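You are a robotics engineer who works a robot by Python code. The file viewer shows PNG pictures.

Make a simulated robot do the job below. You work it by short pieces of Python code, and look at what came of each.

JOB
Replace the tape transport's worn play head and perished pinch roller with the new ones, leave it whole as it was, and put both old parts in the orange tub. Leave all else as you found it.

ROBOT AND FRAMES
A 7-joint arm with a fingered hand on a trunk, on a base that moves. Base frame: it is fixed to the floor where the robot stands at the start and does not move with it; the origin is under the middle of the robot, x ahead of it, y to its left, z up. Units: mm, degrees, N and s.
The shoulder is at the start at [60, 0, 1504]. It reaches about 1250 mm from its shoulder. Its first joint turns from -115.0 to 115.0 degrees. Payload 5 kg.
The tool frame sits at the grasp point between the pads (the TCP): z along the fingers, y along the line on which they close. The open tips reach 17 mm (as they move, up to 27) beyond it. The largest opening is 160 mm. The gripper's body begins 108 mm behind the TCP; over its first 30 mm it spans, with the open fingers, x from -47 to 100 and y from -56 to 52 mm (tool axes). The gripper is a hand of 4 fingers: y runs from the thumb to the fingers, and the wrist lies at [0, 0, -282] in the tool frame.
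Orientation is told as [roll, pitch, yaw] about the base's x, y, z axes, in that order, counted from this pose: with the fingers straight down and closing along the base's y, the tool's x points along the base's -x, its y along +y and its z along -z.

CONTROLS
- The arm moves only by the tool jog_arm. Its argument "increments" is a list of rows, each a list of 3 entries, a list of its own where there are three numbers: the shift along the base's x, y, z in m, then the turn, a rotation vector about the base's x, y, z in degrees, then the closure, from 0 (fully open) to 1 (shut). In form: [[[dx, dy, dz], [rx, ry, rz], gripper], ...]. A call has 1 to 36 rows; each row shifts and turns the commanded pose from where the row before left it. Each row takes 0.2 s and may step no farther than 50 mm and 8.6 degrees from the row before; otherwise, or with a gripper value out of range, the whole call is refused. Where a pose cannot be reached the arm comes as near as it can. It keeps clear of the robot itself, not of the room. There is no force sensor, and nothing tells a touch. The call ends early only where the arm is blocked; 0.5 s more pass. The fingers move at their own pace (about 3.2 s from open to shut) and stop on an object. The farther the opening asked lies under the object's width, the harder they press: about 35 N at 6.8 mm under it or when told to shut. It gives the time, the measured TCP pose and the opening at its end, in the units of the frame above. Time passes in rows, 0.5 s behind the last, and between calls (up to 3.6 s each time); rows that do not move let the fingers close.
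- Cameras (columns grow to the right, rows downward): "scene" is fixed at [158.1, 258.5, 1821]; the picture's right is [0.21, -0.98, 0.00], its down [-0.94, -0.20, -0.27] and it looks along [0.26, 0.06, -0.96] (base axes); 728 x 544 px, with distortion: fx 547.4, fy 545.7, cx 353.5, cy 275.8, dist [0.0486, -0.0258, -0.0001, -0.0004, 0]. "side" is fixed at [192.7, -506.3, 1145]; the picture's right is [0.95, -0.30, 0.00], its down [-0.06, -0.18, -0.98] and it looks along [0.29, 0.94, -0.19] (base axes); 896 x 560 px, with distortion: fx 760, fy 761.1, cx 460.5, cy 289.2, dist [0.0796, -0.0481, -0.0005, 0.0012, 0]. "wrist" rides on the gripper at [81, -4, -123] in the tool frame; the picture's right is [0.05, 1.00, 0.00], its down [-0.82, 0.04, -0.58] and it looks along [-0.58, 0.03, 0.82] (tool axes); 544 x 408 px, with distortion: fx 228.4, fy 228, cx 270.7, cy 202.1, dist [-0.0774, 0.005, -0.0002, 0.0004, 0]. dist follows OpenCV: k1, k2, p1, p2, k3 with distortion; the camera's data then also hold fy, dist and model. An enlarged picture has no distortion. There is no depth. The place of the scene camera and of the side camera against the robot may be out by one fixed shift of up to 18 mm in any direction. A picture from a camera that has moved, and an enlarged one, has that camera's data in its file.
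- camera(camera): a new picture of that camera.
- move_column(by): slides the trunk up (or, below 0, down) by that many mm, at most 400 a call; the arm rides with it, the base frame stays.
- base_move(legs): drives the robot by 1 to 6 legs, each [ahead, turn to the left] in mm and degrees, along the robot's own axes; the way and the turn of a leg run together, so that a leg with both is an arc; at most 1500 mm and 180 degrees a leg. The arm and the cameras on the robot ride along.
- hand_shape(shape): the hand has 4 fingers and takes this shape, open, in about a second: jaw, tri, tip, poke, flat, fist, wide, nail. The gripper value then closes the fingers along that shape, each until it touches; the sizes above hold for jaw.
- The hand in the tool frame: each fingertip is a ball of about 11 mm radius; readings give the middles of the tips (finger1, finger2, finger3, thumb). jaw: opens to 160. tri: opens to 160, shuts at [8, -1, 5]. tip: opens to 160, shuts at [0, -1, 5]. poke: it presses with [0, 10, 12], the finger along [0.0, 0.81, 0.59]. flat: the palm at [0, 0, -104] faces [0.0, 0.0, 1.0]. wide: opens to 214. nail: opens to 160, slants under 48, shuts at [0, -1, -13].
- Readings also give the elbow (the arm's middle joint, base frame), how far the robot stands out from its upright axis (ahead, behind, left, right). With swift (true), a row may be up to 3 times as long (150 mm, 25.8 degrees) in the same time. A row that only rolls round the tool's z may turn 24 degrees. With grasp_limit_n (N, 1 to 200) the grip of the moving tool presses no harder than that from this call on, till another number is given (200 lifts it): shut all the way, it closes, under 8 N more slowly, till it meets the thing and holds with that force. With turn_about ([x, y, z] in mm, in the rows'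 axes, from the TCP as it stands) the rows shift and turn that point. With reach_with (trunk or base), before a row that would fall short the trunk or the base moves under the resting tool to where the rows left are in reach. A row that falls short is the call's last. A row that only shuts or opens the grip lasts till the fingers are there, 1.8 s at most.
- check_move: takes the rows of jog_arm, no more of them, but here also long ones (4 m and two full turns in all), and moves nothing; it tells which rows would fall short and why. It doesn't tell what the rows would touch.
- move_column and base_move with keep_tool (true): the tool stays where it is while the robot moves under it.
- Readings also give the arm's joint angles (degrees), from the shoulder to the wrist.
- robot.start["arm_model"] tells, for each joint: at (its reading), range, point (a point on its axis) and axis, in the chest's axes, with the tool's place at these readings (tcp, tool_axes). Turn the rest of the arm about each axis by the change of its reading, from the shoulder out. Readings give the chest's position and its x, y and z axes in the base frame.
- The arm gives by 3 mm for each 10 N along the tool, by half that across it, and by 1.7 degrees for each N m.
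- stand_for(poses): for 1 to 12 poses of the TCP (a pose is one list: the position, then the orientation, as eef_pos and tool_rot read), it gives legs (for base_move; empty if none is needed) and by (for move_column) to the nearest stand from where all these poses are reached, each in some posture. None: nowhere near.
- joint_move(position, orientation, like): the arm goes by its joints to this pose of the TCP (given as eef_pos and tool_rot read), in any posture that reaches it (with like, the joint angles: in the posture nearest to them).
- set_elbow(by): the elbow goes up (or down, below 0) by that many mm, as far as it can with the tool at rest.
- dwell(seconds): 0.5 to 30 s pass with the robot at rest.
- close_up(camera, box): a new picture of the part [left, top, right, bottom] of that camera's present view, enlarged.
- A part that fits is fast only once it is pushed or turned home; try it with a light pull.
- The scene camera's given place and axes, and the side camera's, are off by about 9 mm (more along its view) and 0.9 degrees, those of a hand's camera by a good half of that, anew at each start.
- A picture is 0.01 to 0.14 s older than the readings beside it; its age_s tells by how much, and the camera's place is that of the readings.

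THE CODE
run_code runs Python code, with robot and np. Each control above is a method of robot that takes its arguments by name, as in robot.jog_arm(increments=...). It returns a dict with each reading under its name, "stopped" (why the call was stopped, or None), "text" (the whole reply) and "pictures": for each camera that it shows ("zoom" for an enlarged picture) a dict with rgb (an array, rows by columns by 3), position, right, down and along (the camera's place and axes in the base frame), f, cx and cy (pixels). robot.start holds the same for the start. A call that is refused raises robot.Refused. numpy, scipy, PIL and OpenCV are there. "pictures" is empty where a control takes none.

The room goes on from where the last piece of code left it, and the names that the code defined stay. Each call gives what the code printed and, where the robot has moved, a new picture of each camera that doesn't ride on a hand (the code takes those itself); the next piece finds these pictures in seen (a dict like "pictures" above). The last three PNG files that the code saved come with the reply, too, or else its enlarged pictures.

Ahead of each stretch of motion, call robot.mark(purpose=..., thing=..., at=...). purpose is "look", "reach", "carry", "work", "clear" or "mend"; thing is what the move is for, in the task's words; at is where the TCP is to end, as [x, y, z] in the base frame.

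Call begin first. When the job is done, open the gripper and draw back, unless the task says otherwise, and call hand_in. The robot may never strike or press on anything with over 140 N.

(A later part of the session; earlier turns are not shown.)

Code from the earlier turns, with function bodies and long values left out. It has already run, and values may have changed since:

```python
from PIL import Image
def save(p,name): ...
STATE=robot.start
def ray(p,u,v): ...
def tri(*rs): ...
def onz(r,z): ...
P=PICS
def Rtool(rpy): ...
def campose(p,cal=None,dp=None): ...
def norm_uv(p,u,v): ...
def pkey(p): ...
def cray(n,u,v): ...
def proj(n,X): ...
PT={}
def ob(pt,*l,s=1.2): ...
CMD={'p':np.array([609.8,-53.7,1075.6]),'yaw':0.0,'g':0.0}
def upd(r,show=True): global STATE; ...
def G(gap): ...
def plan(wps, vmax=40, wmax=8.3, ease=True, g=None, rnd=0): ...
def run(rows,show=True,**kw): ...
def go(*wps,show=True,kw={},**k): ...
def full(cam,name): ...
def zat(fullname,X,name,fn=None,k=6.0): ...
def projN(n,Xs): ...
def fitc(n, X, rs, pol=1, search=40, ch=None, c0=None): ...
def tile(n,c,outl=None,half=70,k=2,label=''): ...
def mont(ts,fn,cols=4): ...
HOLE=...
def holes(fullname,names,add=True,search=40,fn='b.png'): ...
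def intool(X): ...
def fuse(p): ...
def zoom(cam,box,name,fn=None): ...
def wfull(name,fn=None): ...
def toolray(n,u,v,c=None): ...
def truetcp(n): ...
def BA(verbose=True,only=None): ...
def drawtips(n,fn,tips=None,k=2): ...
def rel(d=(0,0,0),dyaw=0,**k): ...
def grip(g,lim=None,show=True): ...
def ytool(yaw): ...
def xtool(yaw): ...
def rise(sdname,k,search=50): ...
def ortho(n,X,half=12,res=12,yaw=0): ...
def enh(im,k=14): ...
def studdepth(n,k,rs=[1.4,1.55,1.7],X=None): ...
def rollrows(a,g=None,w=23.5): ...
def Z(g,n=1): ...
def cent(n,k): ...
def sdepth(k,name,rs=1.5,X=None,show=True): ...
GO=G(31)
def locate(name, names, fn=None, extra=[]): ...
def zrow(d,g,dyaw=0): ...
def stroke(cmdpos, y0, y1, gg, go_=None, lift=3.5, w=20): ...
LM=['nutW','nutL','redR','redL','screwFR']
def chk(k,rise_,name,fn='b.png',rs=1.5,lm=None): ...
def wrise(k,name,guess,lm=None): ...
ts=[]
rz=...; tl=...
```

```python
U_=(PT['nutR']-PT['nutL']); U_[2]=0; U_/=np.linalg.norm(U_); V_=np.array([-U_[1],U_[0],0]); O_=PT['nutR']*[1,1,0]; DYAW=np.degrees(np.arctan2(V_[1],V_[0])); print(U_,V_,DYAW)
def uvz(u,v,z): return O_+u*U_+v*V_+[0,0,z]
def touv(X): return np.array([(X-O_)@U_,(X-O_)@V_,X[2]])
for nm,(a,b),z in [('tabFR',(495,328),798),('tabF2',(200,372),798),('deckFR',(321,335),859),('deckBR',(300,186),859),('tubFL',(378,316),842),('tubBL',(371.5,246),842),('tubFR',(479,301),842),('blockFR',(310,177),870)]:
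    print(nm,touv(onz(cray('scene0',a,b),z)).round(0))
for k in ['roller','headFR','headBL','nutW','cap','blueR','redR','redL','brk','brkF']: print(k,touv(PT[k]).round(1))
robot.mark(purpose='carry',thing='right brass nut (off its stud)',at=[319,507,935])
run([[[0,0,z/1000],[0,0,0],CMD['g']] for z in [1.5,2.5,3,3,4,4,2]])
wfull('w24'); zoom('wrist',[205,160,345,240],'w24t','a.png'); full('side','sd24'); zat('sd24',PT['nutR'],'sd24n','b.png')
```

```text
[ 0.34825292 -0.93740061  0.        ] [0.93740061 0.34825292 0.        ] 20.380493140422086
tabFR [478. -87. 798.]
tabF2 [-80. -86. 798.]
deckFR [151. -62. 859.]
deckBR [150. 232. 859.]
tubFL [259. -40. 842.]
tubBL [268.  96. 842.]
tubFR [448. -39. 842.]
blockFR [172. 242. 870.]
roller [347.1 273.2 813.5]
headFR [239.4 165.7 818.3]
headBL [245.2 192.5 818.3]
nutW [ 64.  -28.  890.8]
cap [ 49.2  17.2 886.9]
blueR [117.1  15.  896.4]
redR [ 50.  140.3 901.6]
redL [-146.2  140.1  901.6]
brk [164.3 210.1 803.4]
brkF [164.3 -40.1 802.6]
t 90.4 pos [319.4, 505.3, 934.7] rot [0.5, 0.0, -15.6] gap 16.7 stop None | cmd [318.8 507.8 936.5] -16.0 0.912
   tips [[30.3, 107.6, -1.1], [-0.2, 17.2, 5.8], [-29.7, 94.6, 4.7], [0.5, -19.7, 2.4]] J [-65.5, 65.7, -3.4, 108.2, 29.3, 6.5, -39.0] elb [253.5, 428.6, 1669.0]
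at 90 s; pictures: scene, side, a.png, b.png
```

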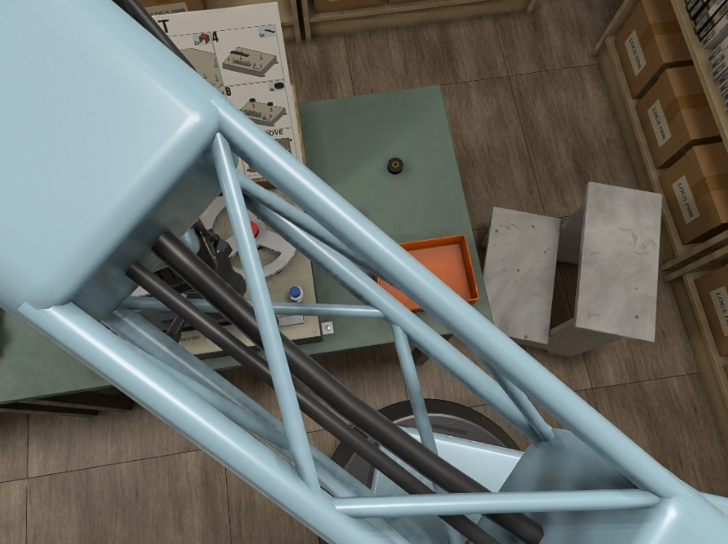

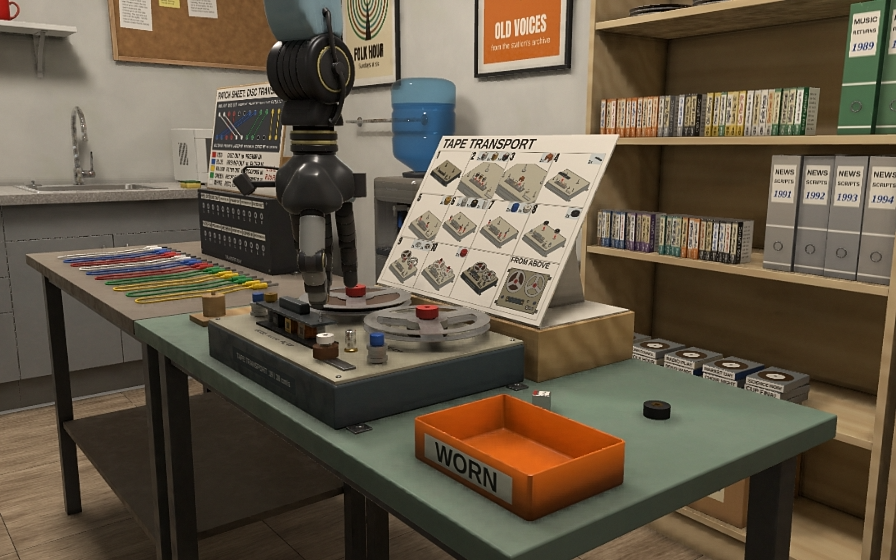

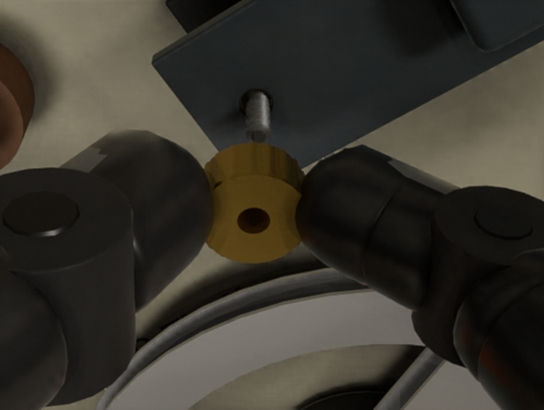

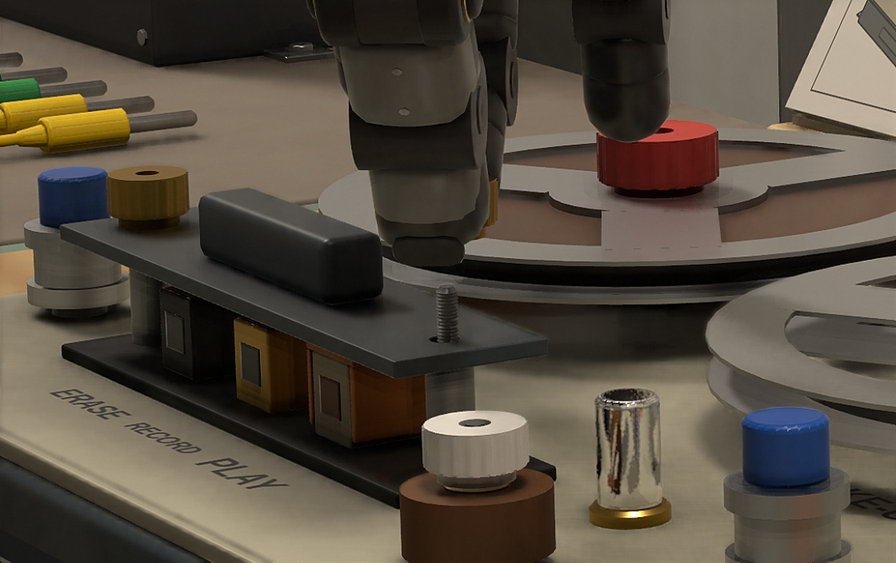

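```python
def zon(n,u,v,X):
    o_,d=cray(n,u,v); t=((np.array(X)-o_)[:2]@d[:2])/(d[:2]@d[:2]); return o_+t*d
a=onz(cray('d2',707.5,236),PT['roller'][2]);b=onz(cray('d2',867.5,238),PT['roller'][2]); print('roller dia',np.linalg.norm(a-b))
o_,d=cray('d2',787,327); dh=d*[1,1,0]/np.linalg.norm(d[:2]); rr=np.linalg.norm(a-b)/2
print('roller bottom',zon('d2',787,327,PT['roller']-rr*dh),'top front',zon('d2',787,262,PT['roller']-rr*dh))
print('head bottom',zon('w0',221,261,PT['headBR']),zon('w0',273,216,PT['headFR']),zon('s3',216,495,PT['headFR']))
SP1=uvz(208,-45,0); print(SP1)
robot.mark(purpose='carry',thing='right brass nut (to the table)',at=[round(SP1[0]),round(SP1[1]),818])
go((CMD['p']+[0,0,10],-20),(SP1+[0,0,945],-69.6),(SP1+[0,0,836],-69.6),rnd=25,vmax=35)
wfull('w25','c.png'); zoom('wrist',[205,160,345,240],'w25t','a.png'); full('side','sd25'); zat('sd25',SP1+[0,0,820],'sd25n','b.png')
```

```text
roller dia 32.56142322044362
roller bottom [688.20090672 262.49446972 799.13832542] top front [687.63201333 262.86484058 812.92465837]
head bottom [576.83971169 329.43801621 799.48485656] [558.35828669 340.10838875 799.35674177] [558.04013691 340.48771949 799.50664824]
[349.63975383 296.20202453   0.        ]
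t 93.2 pos [349.9, 293.5, 833.0] rot [0.1, 0.1, -68.9] gap 17.1 stop None | cmd [349.6 296.2 836. ] -69.6 0.912
   tips [[29.4, 103.2, 1.9], [-0.2, 17.2, 5.8], [-29.6, 93.9, 4.7], [-0.6, -20.6, 4.4]] J [-30.4, 79.2, 12.7, 118.3, 36.2, -21.2, -22.2] elb [481.9, 262.3, 1558.1]
at 93 s; pictures: scene, side, c.png, a.png, b.png
```

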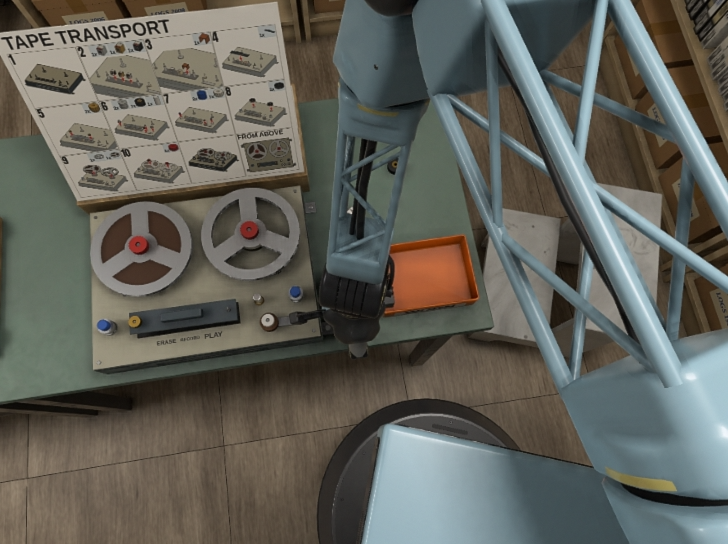

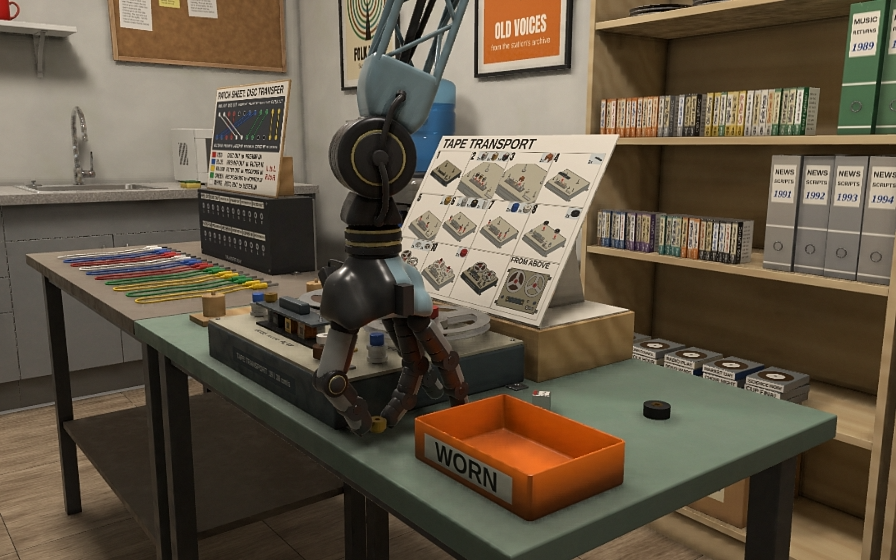

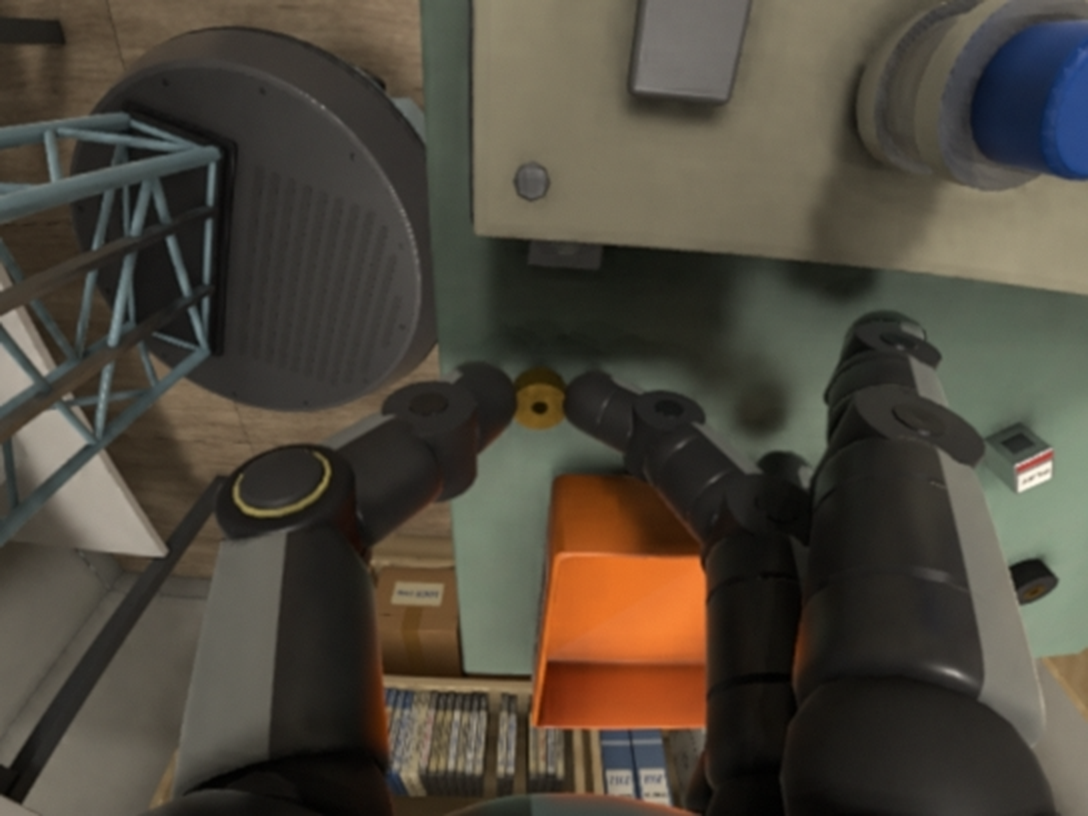

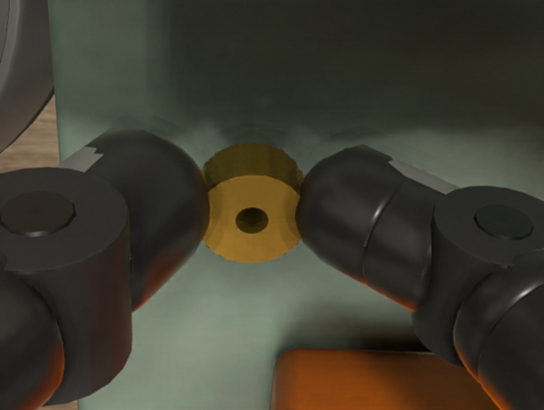

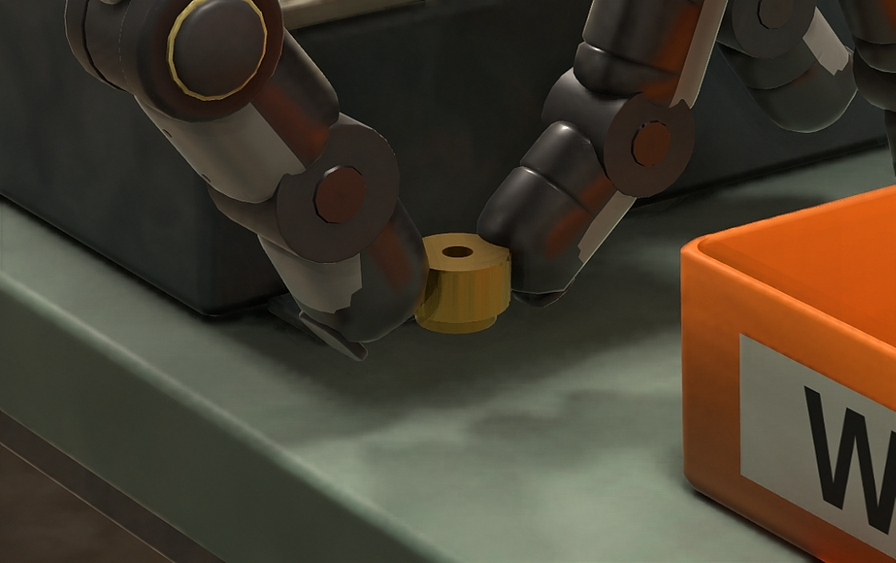

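```python
X,e=tri(cray('w25t',251.5,220),cray('sd25n',458,251.5)); print(X,e)
TAB=799.4
dz=(TAB+13.7+0.3)-X[2]; print(dz)
rel((0,0,dz),vmax=6)
robot.mark(purpose='clear',thing='right brass nut (on the table)',at=[350,294,945])
grip(GO)
wfull('w26'); zoom('wrist',[205,160,345,240],'w26t','a.png'); full('side','sd26'); zat('sd26',SP1+[0,0,820],'sd26n','b.png')
PARK={'nutR':dict(cmd=CMD['p'].copy(),yaw=CMD['yaw'],read=STATE['eef_pos'])}
```

```text
[350.65483531 291.51973438 827.609066  ] [0.14355009822845913, 0.14355009822847464]
-14.209066002103896
t 94.8 pos [350.1, 293.3, 819.8] rot [0.2, 0.1, -69.0] gap 17.6 stop None | cmd [349.6 296.2 821.8] -69.6 0.912
   tips [[30.5, 110.0, -1.7], [-0.2, 17.6, 5.7], [-30.4, 102.4, 0.2], [0.4, -21.0, 4.7]] J [-30.3, 80.9, 12.7, 117.0, 35.7, -21.6, -22.1] elb [485.3, 260.5, 1542.4]
t 96.5 pos [349.9, 293.3, 819.9] rot [0.2, 0.2, -69.0] gap 31.4 stop None | cmd [349.6 296.2 821.8] -69.6 0.806
   tips [[29.6, 122.7, -12.5], [0.0, 25.2, 5.3], [-30.2, 123.0, -14.9], [-0.1, -28.3, 3.3]] J [-30.3, 80.9, 12.7, 117.0, 35.7, -21.6, -22.1] elb [483.3, 263.3, 1545.1]
at 97 s; pictures: scene, side, a.png, b.png
```

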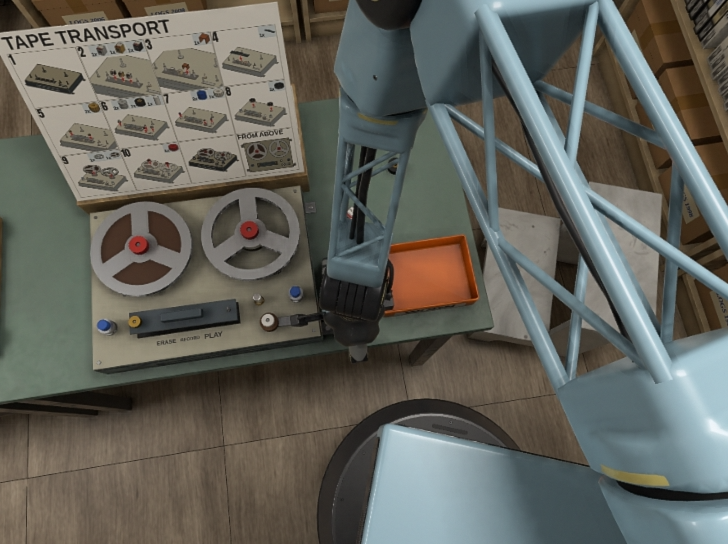

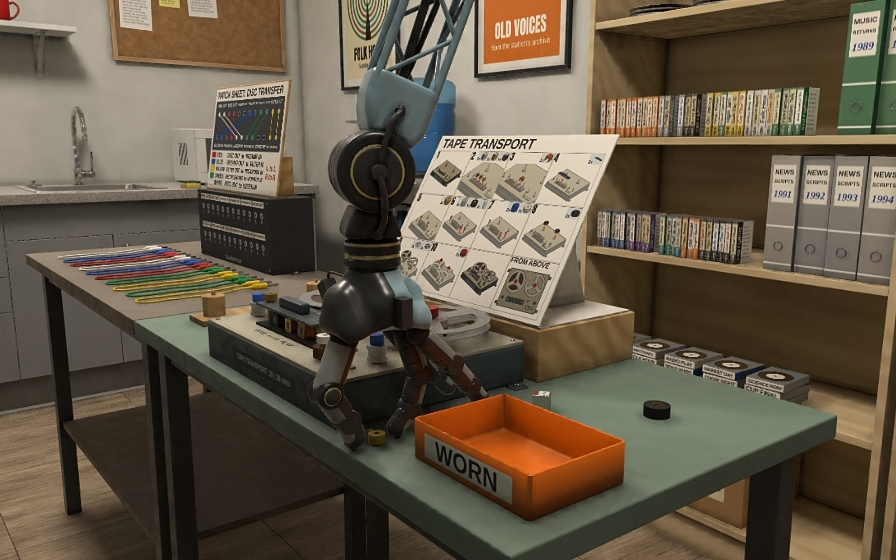

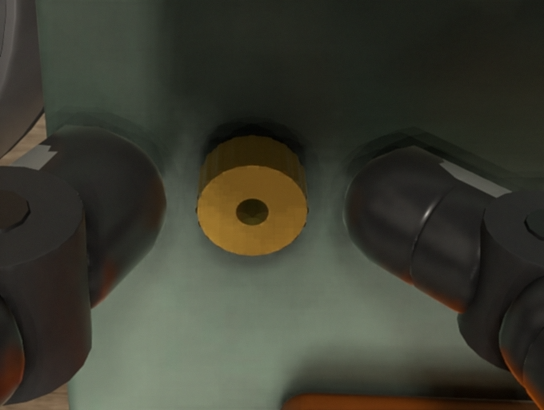

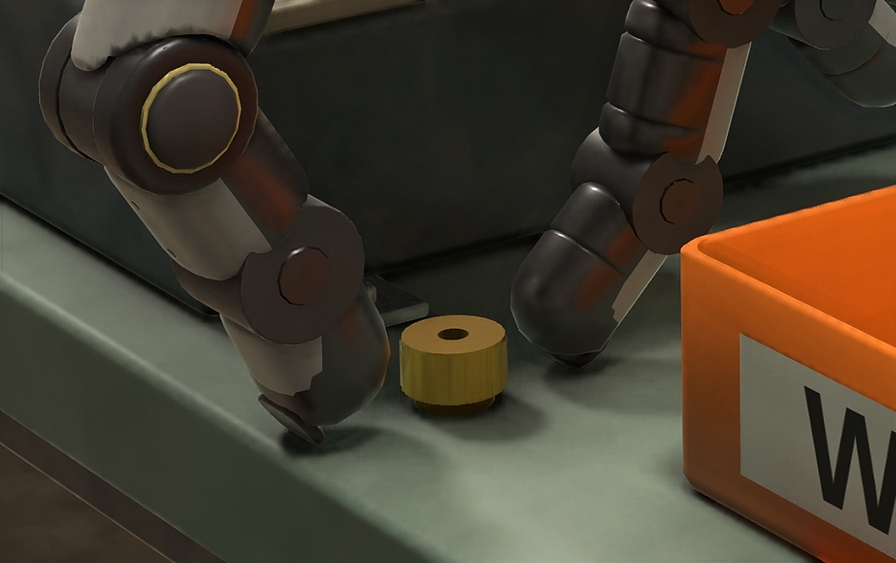

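```python
X,e=tri(cray('w26t',252,211),cray('sd26n',453,333.5)); print(X,e); PARK['nutR']['X']=X
NL=PT['nutL']*[1,1,0]
robot.mark(purpose='reach',thing='left brass nut of the head cover',at=[265,653,912])
go((CMD['p']*[1,1,0]+[0,0,950],-69.6),(NL+[-.5,1,950],-125),(NL+[-.5,1,922],-125),rnd=25,vmax=40)
LM=['nutW','redR','redL','screwFR','nutL']
t,Rt=locate('w27',LM,'b.png'); print('nut in tool',(Rt.T@(PT['nutL']-t)).round(2))
Image.fromarray(P['w27']['rgb']).resize((1088,816),Image.LANCZOS).save('a.png')
mont([sdepth('nutL','w27b')],'c.png')
```

```text
[349.86290866 291.50401318 811.86032638] [0.34108173442088036, 0.341081734420897]
t 100.5 pos [265.5, 653.6, 919.8] rot [0.3, 0.1, -124.7] gap 31.2 stop None | cmd [264.5 654.2 922. ] -125.0 0.806
   tips [[29.6, 122.7, -12.5], [0.0, 25.2, 5.3], [-30.2, 124.4, -15.7], [-0.1, -28.3, 3.3]] J [-92.5, 76.6, -28.1, 88.4, 60.5, 31.3, 64.0] elb [56.1, 495.4, 1583.9]
w27 true [266.07 654.37 919.06] sd [0.1  0.11 0.17] true-cmd [ 1.53  0.21 -2.94] used ['redL', 'nutL'] res [-0.  -0.   0.1 -0.1] dp [ 0.71  0.63 -0.55  0.    0.    0.01]
nut in tool [-1.61 -0.24 13.27]
w27b nutL stud depth 0.92 contrast 37.7 hole r 2.86
at 101 s; pictures: scene, side, b.png, a.png, c.png
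```

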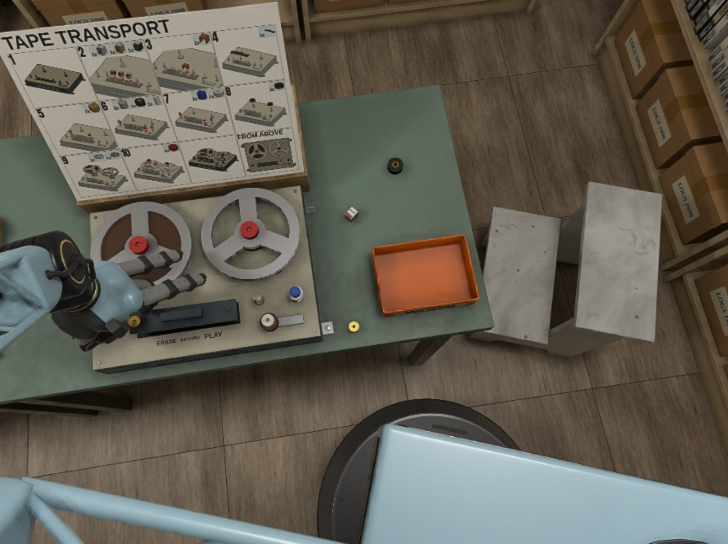

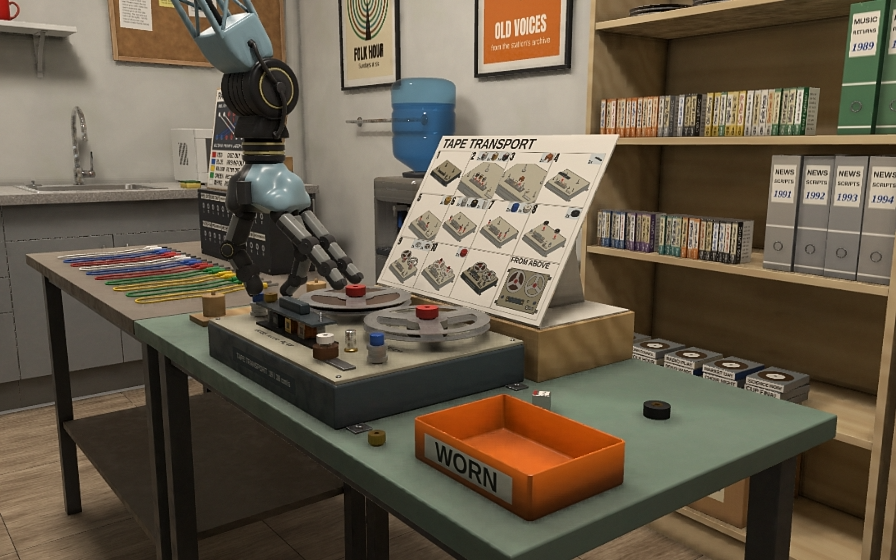

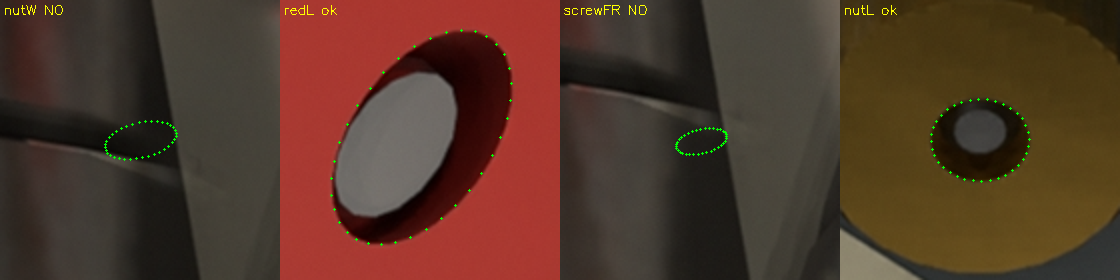

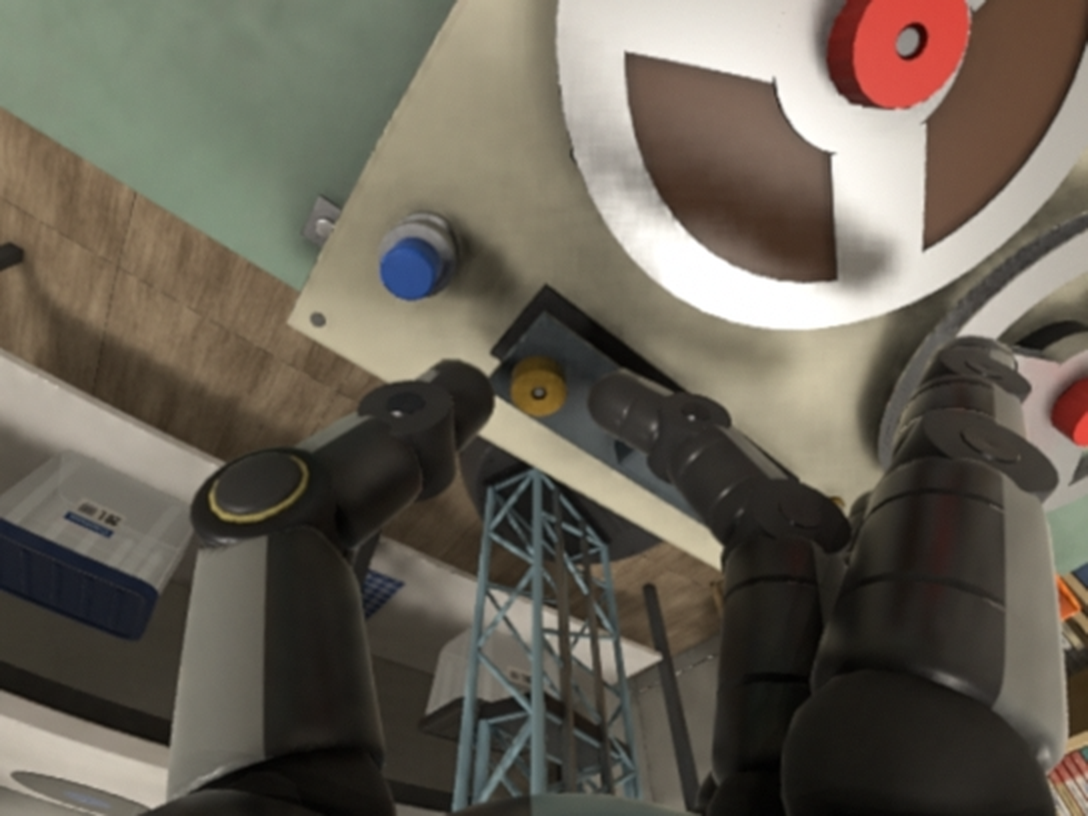

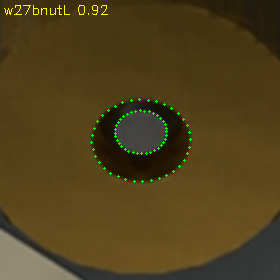

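```python
PT['screwFL']=uvz(-235,-51.9,PT['screwFR'][2]); HOLE['screwFL']=HOLE['screwFR']
zat('w27',PT['screwFL'],'w27s'); c,r,o,s=fitc('w27s',PT['screwFL'],HOLE['screwFL']); PT['screwFL']=onz(cray('w27s',*c),PT['screwFR'][2]); print(touv(PT['screwFL']),r,s)
LM=['nutW','redR','redL','screwFR','screwFL']
robot.mark(purpose='work',thing='left brass nut of the head cover (unscrew)',at=[265,653,912])
d=NL+[0,0,912.1]-0.5*ytool(-125)-t
run(zrow(d*.6,GO)+zrow(d*.4,GO)+Z(G(13)))
t,Rt=locate('w28',LM+['nutL']); print('nut in tool',(Rt.T@(PT['nutL']-t)).round(2))
assert 911.2<t[2]<912.8
run(rollrows(140,w=15))
rz,nt,s,tl=wrise('nutL','w29',.3); mont([tl,sdepth('nutL','w29b')],'b.png'); zoom('wrist',[205,160,345,240],'w29t','a.png')
```

```text
[-235.19989003  -52.22162001  859.52394716] 3.556238285986697 0.9560516773878494
t 102.6 pos [266.3, 651.7, 918.6] rot [0.2, 0.3, -124.7] gap 14.3 stop None | cmd [263.1 653.2 915. ] -125.0 0.919
   tips [[29.9, 109.1, -1.3], [-0.4, 9.8, 2.8], [-30.5, 110.0, -3.5], [0.3, -11.1, -0.4]] J [-92.8, 76.6, -28.4, 88.9, 61.7, 31.3, 62.9] elb [53.3, 492.9, 1582.6]
w28 true [266.89 651.7  918.05] sd [0.15 0.1  0.16] true-cmd [ 3.8  -1.53  3.01] used ['redL', 'screwFL'] res [-0.1 -0.2  0.2  0.1] dp [ 0.87  0.07 -0.68 -0.01 -0.    0.03]
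nut in tool [ 0.06 -2.4  12.25]
Traceback (most recent call last):
  File "code47", line 9, in <module>
    assert 911.2<t[2]<912.8
           ^^^^^^^^^^^^^^^^
AssertionError
at 103 s; pictures: scene, side, 277_zoom.png, 278_zoom.png, 279_zoom.png
```

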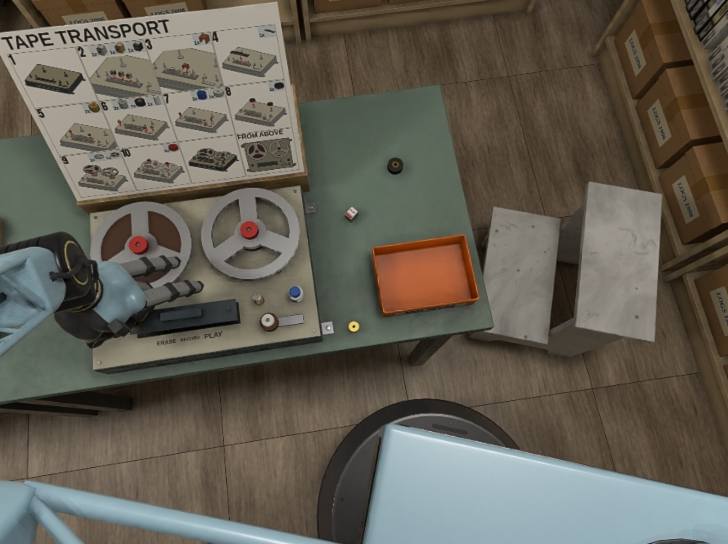

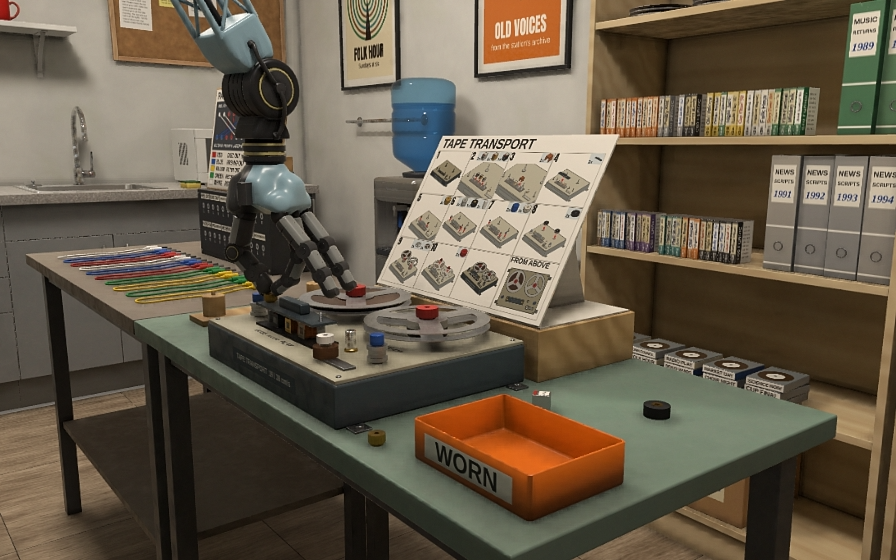

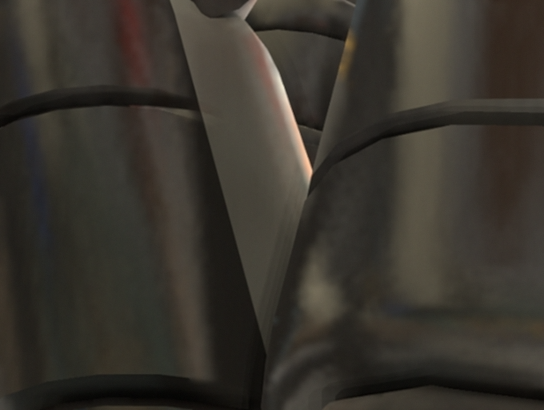

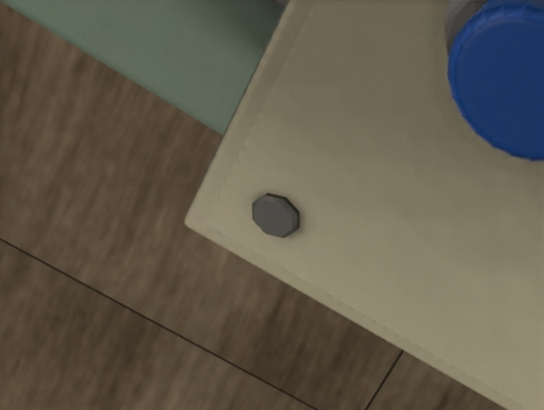

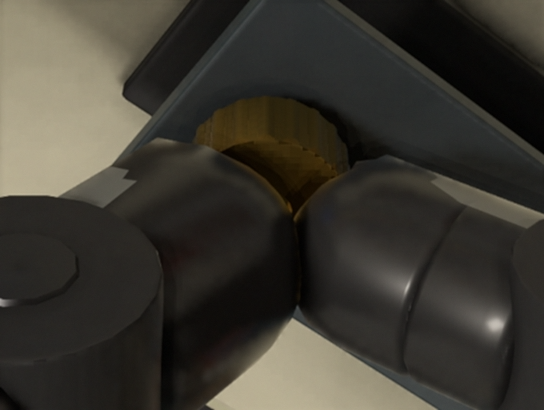

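```python
robot.mark(purpose='mend',thing='left brass nut (tips rode over its rim)',at=[265,653,911])
run(Z(GO)+zrow([0,0,-1.1],GO))
t,Rt=locate('w30',LM+['nutL']); print('nut in tool',(Rt.T@(PT['nutL']-t)).round(2))
d=NL+[0,0,911.0]-0.5*ytool(-125)-t; print(d)
```

```text
t 104.2 pos [264.5, 651.6, 912.2] rot [0.3, 0.2, -124.8] gap 31.0 stop None | cmd [263.1 653.2 913.9] -125.0 0.806
   tips [[29.8, 116.5, -7.2], [0.6, 26.3, 6.2], [-29.6, 124.4, -15.8], [-0.2, -27.0, 4.5]] J [-92.9, 77.1, -28.3, 88.5, 61.8, 31.2, 63.1] elb [54.3, 497.5, 1575.0]
w30 true [264.74 652.35 912.02] sd [0.15 0.1  0.15] true-cmd [ 1.65 -0.88 -1.92] used ['redL', 'screwFL'] res [-0.2 -0.4  0.3  0.4] dp [ 0.6   0.68 -0.11 -0.01  0.01  0.08]
nut in tool [ 0.81 -0.26  6.23]
[-0.11876796  1.09671839 -1.01751232]
at 104 s; pictures: scene, side, 285_zoom.png, 286_zoom.png, 287_zoom.png
```

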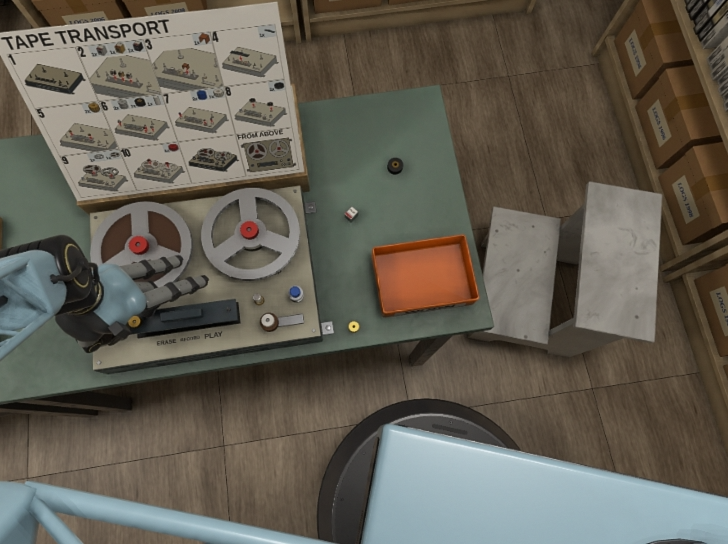

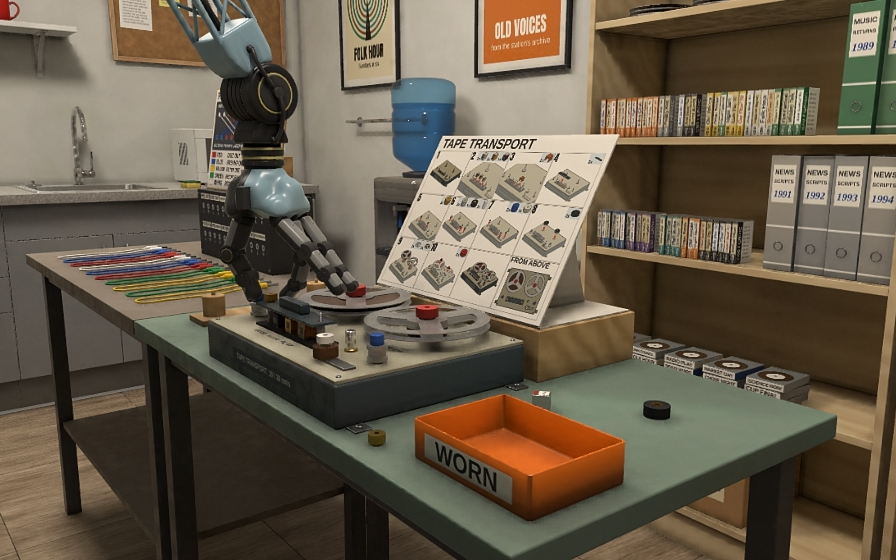

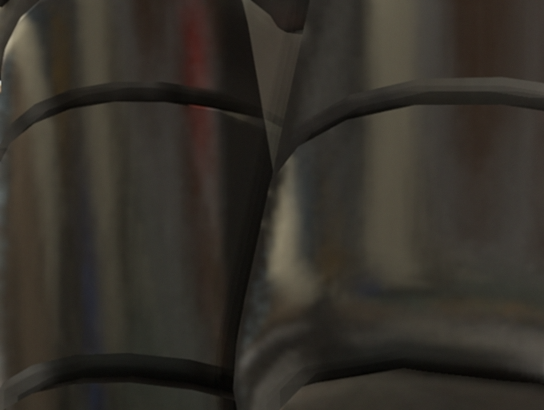

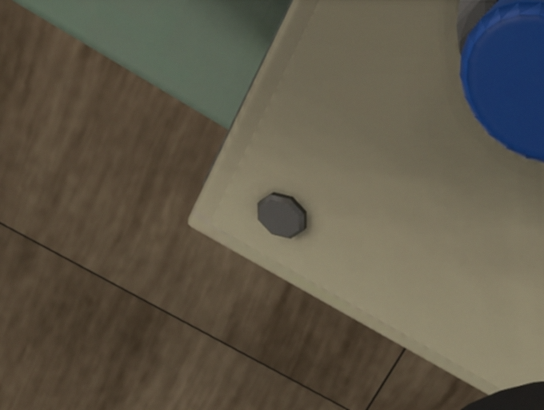

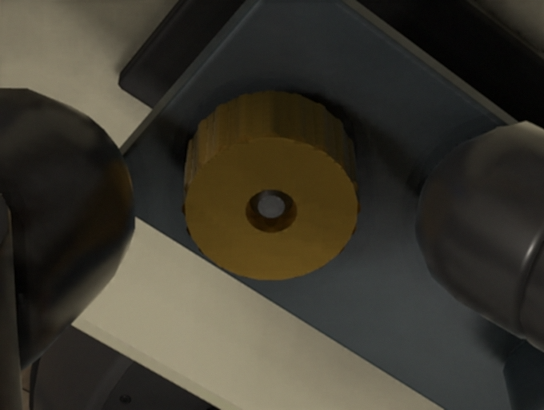

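```python
robot.mark(purpose='work',thing='left brass nut of the head cover (unscrew)',at=[265,653,912])
run(zrow([0,0.7,-1.5],GO)+Z(GO)+Z(G(14)),grasp_limit_n=20)
t,Rt=locate('w31',LM); print('nut in tool',(Rt.T@(PT['nutL']-t)).round(2))
zoom('wrist',[205,160,345,240],'w31t','a.png'); full('side','sd31'); zat('sd31',PT['nutL'],'sd31n','b.png',k=8)
```

```text
t 106.2 pos [264.0, 653.4, 910.7] rot [0.3, 0.3, -124.6] gap 18.5 stop None | cmd [263.1 653.9 912.4] -125.0 0.912
   tips [[30.3, 107.2, -1.2], [-0.1, 17.2, 4.6], [-29.9, 109.4, -3.1], [-0.3, -18.8, 4.3]] J [-92.8, 77.3, -28.2, 88.3, 61.8, 31.2, 63.2] elb [53.9, 495.0, 1572.5]
w31 true [264.   652.81 910.14] sd [0.15 0.1  0.15] true-cmd [ 0.91 -1.12 -2.3 ] used ['redL', 'screwFL'] res [-0.  -0.1  0.1  0. ] dp [ 0.53 -0.19 -0.39 -0.01 -0.    0.01]
nut in tool [0.85 0.63 4.35]
at 106 s; pictures: scene, side, a.png, b.png
```

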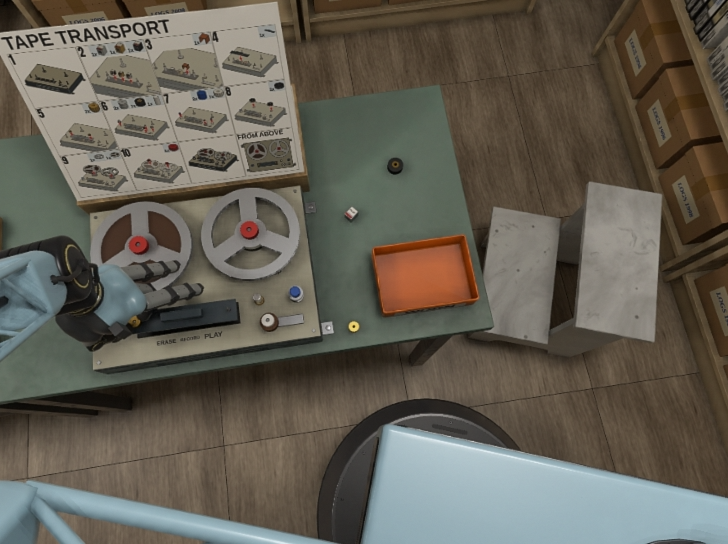

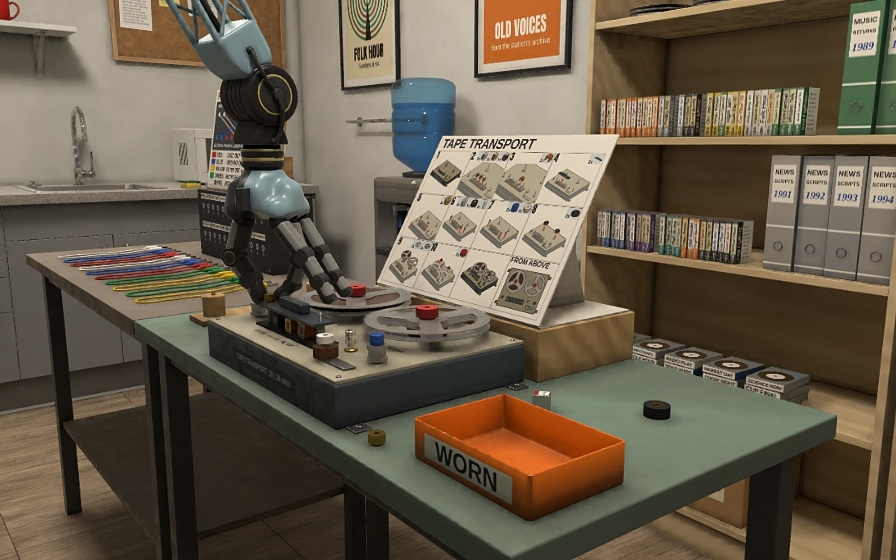

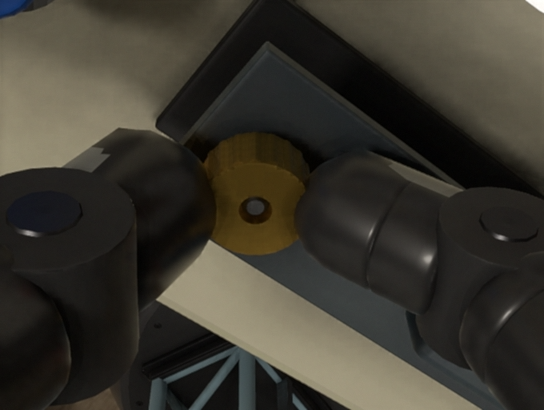

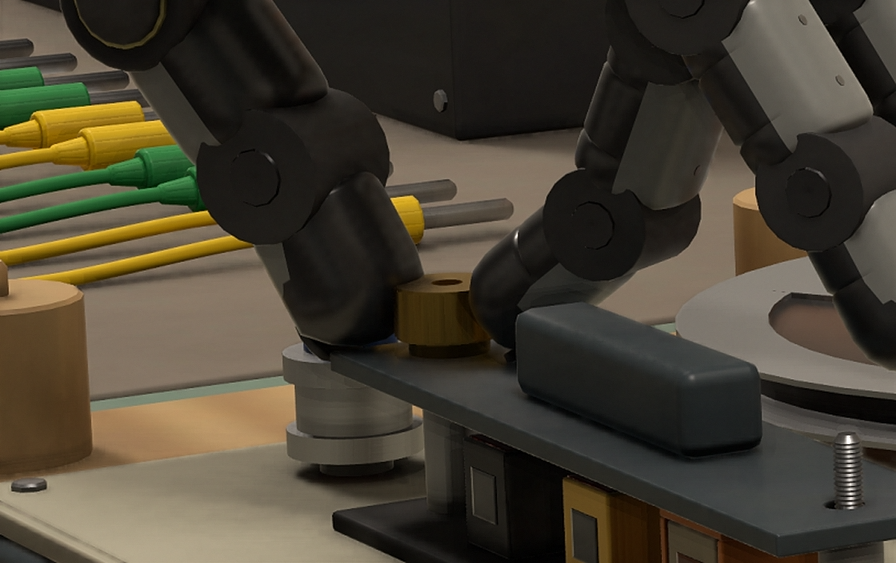

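```python
run(zrow([0.5,0.3,1.0],G(14))+zrow([0.2,0,0.9],G(14)))
t,Rt=locate('w32',LM); print('nut in tool',(Rt.T@(PT['nutL']-t)).round(2))
zoom('wrist',[205,160,345,240],'w32t','a.png'); full('side','sd32'); zat('sd32',PT['nutL'],'sd32n','b.png',k=10)
```

```text
t 106.8 pos [264.1, 653.6, 910.8] rot [0.3, 0.2, -124.6] gap 18.5 stop None | cmd [263.8 654.2 914.3] -125.0 0.912
   tips [[29.9, 101.9, 0.6], [-0.1, 17.2, 4.6], [-30.6, 98.1, 1.9], [-0.3, -18.8, 4.3]] J [-92.8, 77.3, -28.2, 88.2, 61.7, 31.3, 63.2] elb [53.9, 495.0, 1572.5]
w32 true [264.19 653.01 910.27] sd [0.15 0.1  0.15] true-cmd [ 0.4  -1.22 -4.07] used ['redL', 'screwFL'] res [-0.  -0.   0.1 -0. ] dp [ 0.62 -0.2  -0.39 -0.   -0.    0.01]
nut in tool [0.59 0.58 4.48]
at 107 s; pictures: scene, side, a.png, b.png
```

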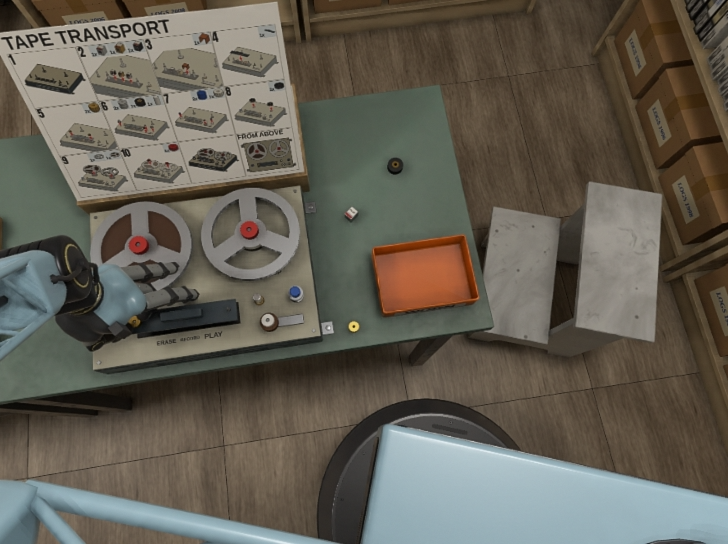

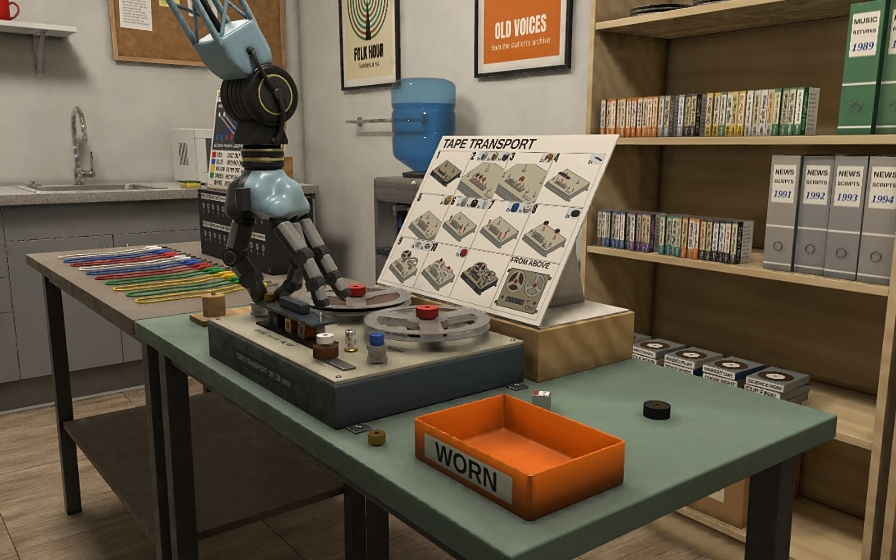

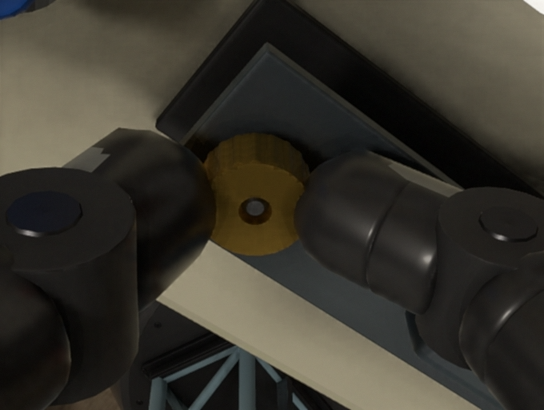

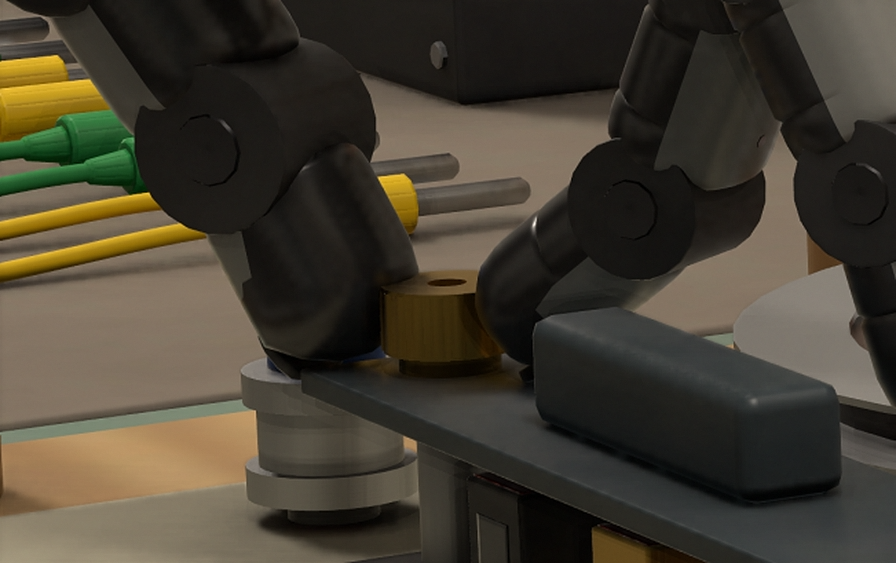

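```python
run(Z(G(25))+Z(G(25))+Z(G(14)))
t,Rt=locate('w33',LM); print('nut in tool',(Rt.T@(PT['nutL']-t)).round(2))
zoom('wrist',[205,160,345,240],'w33t','a.png'); full('side','sd33'); zat('sd33',PT['nutL'],'sd33n','b.png',k=10)
```

```text
t 109.0 pos [264.2, 652.7, 912.6] rot [0.2, 0.3, -124.6] gap 18.1 stop None | cmd [263.8 654.2 914.3] -125.0 0.912
   tips [[29.7, 109.6, -2.7], [-0.3, 16.0, 4.9], [-30.3, 109.2, -2.6], [-0.1, -19.9, 2.8]] J [-92.7, 77.2, -28.2, 88.3, 61.7, 31.3, 63.2] elb [55.2, 495.5, 1574.3]
w33 true [265.12 653.37 910.91] sd [0.15 0.1  0.15] true-cmd [ 1.33 -0.86 -3.43] used ['redL', 'screwFL'] res [-0.1 -0.1  0.2  0. ] dp [ 0.86  0.27 -1.17 -0.01 -0.    0.02]
nut in tool [-0.25  0.03  5.12]
at 109 s; pictures: scene, side, a.png, b.png
```

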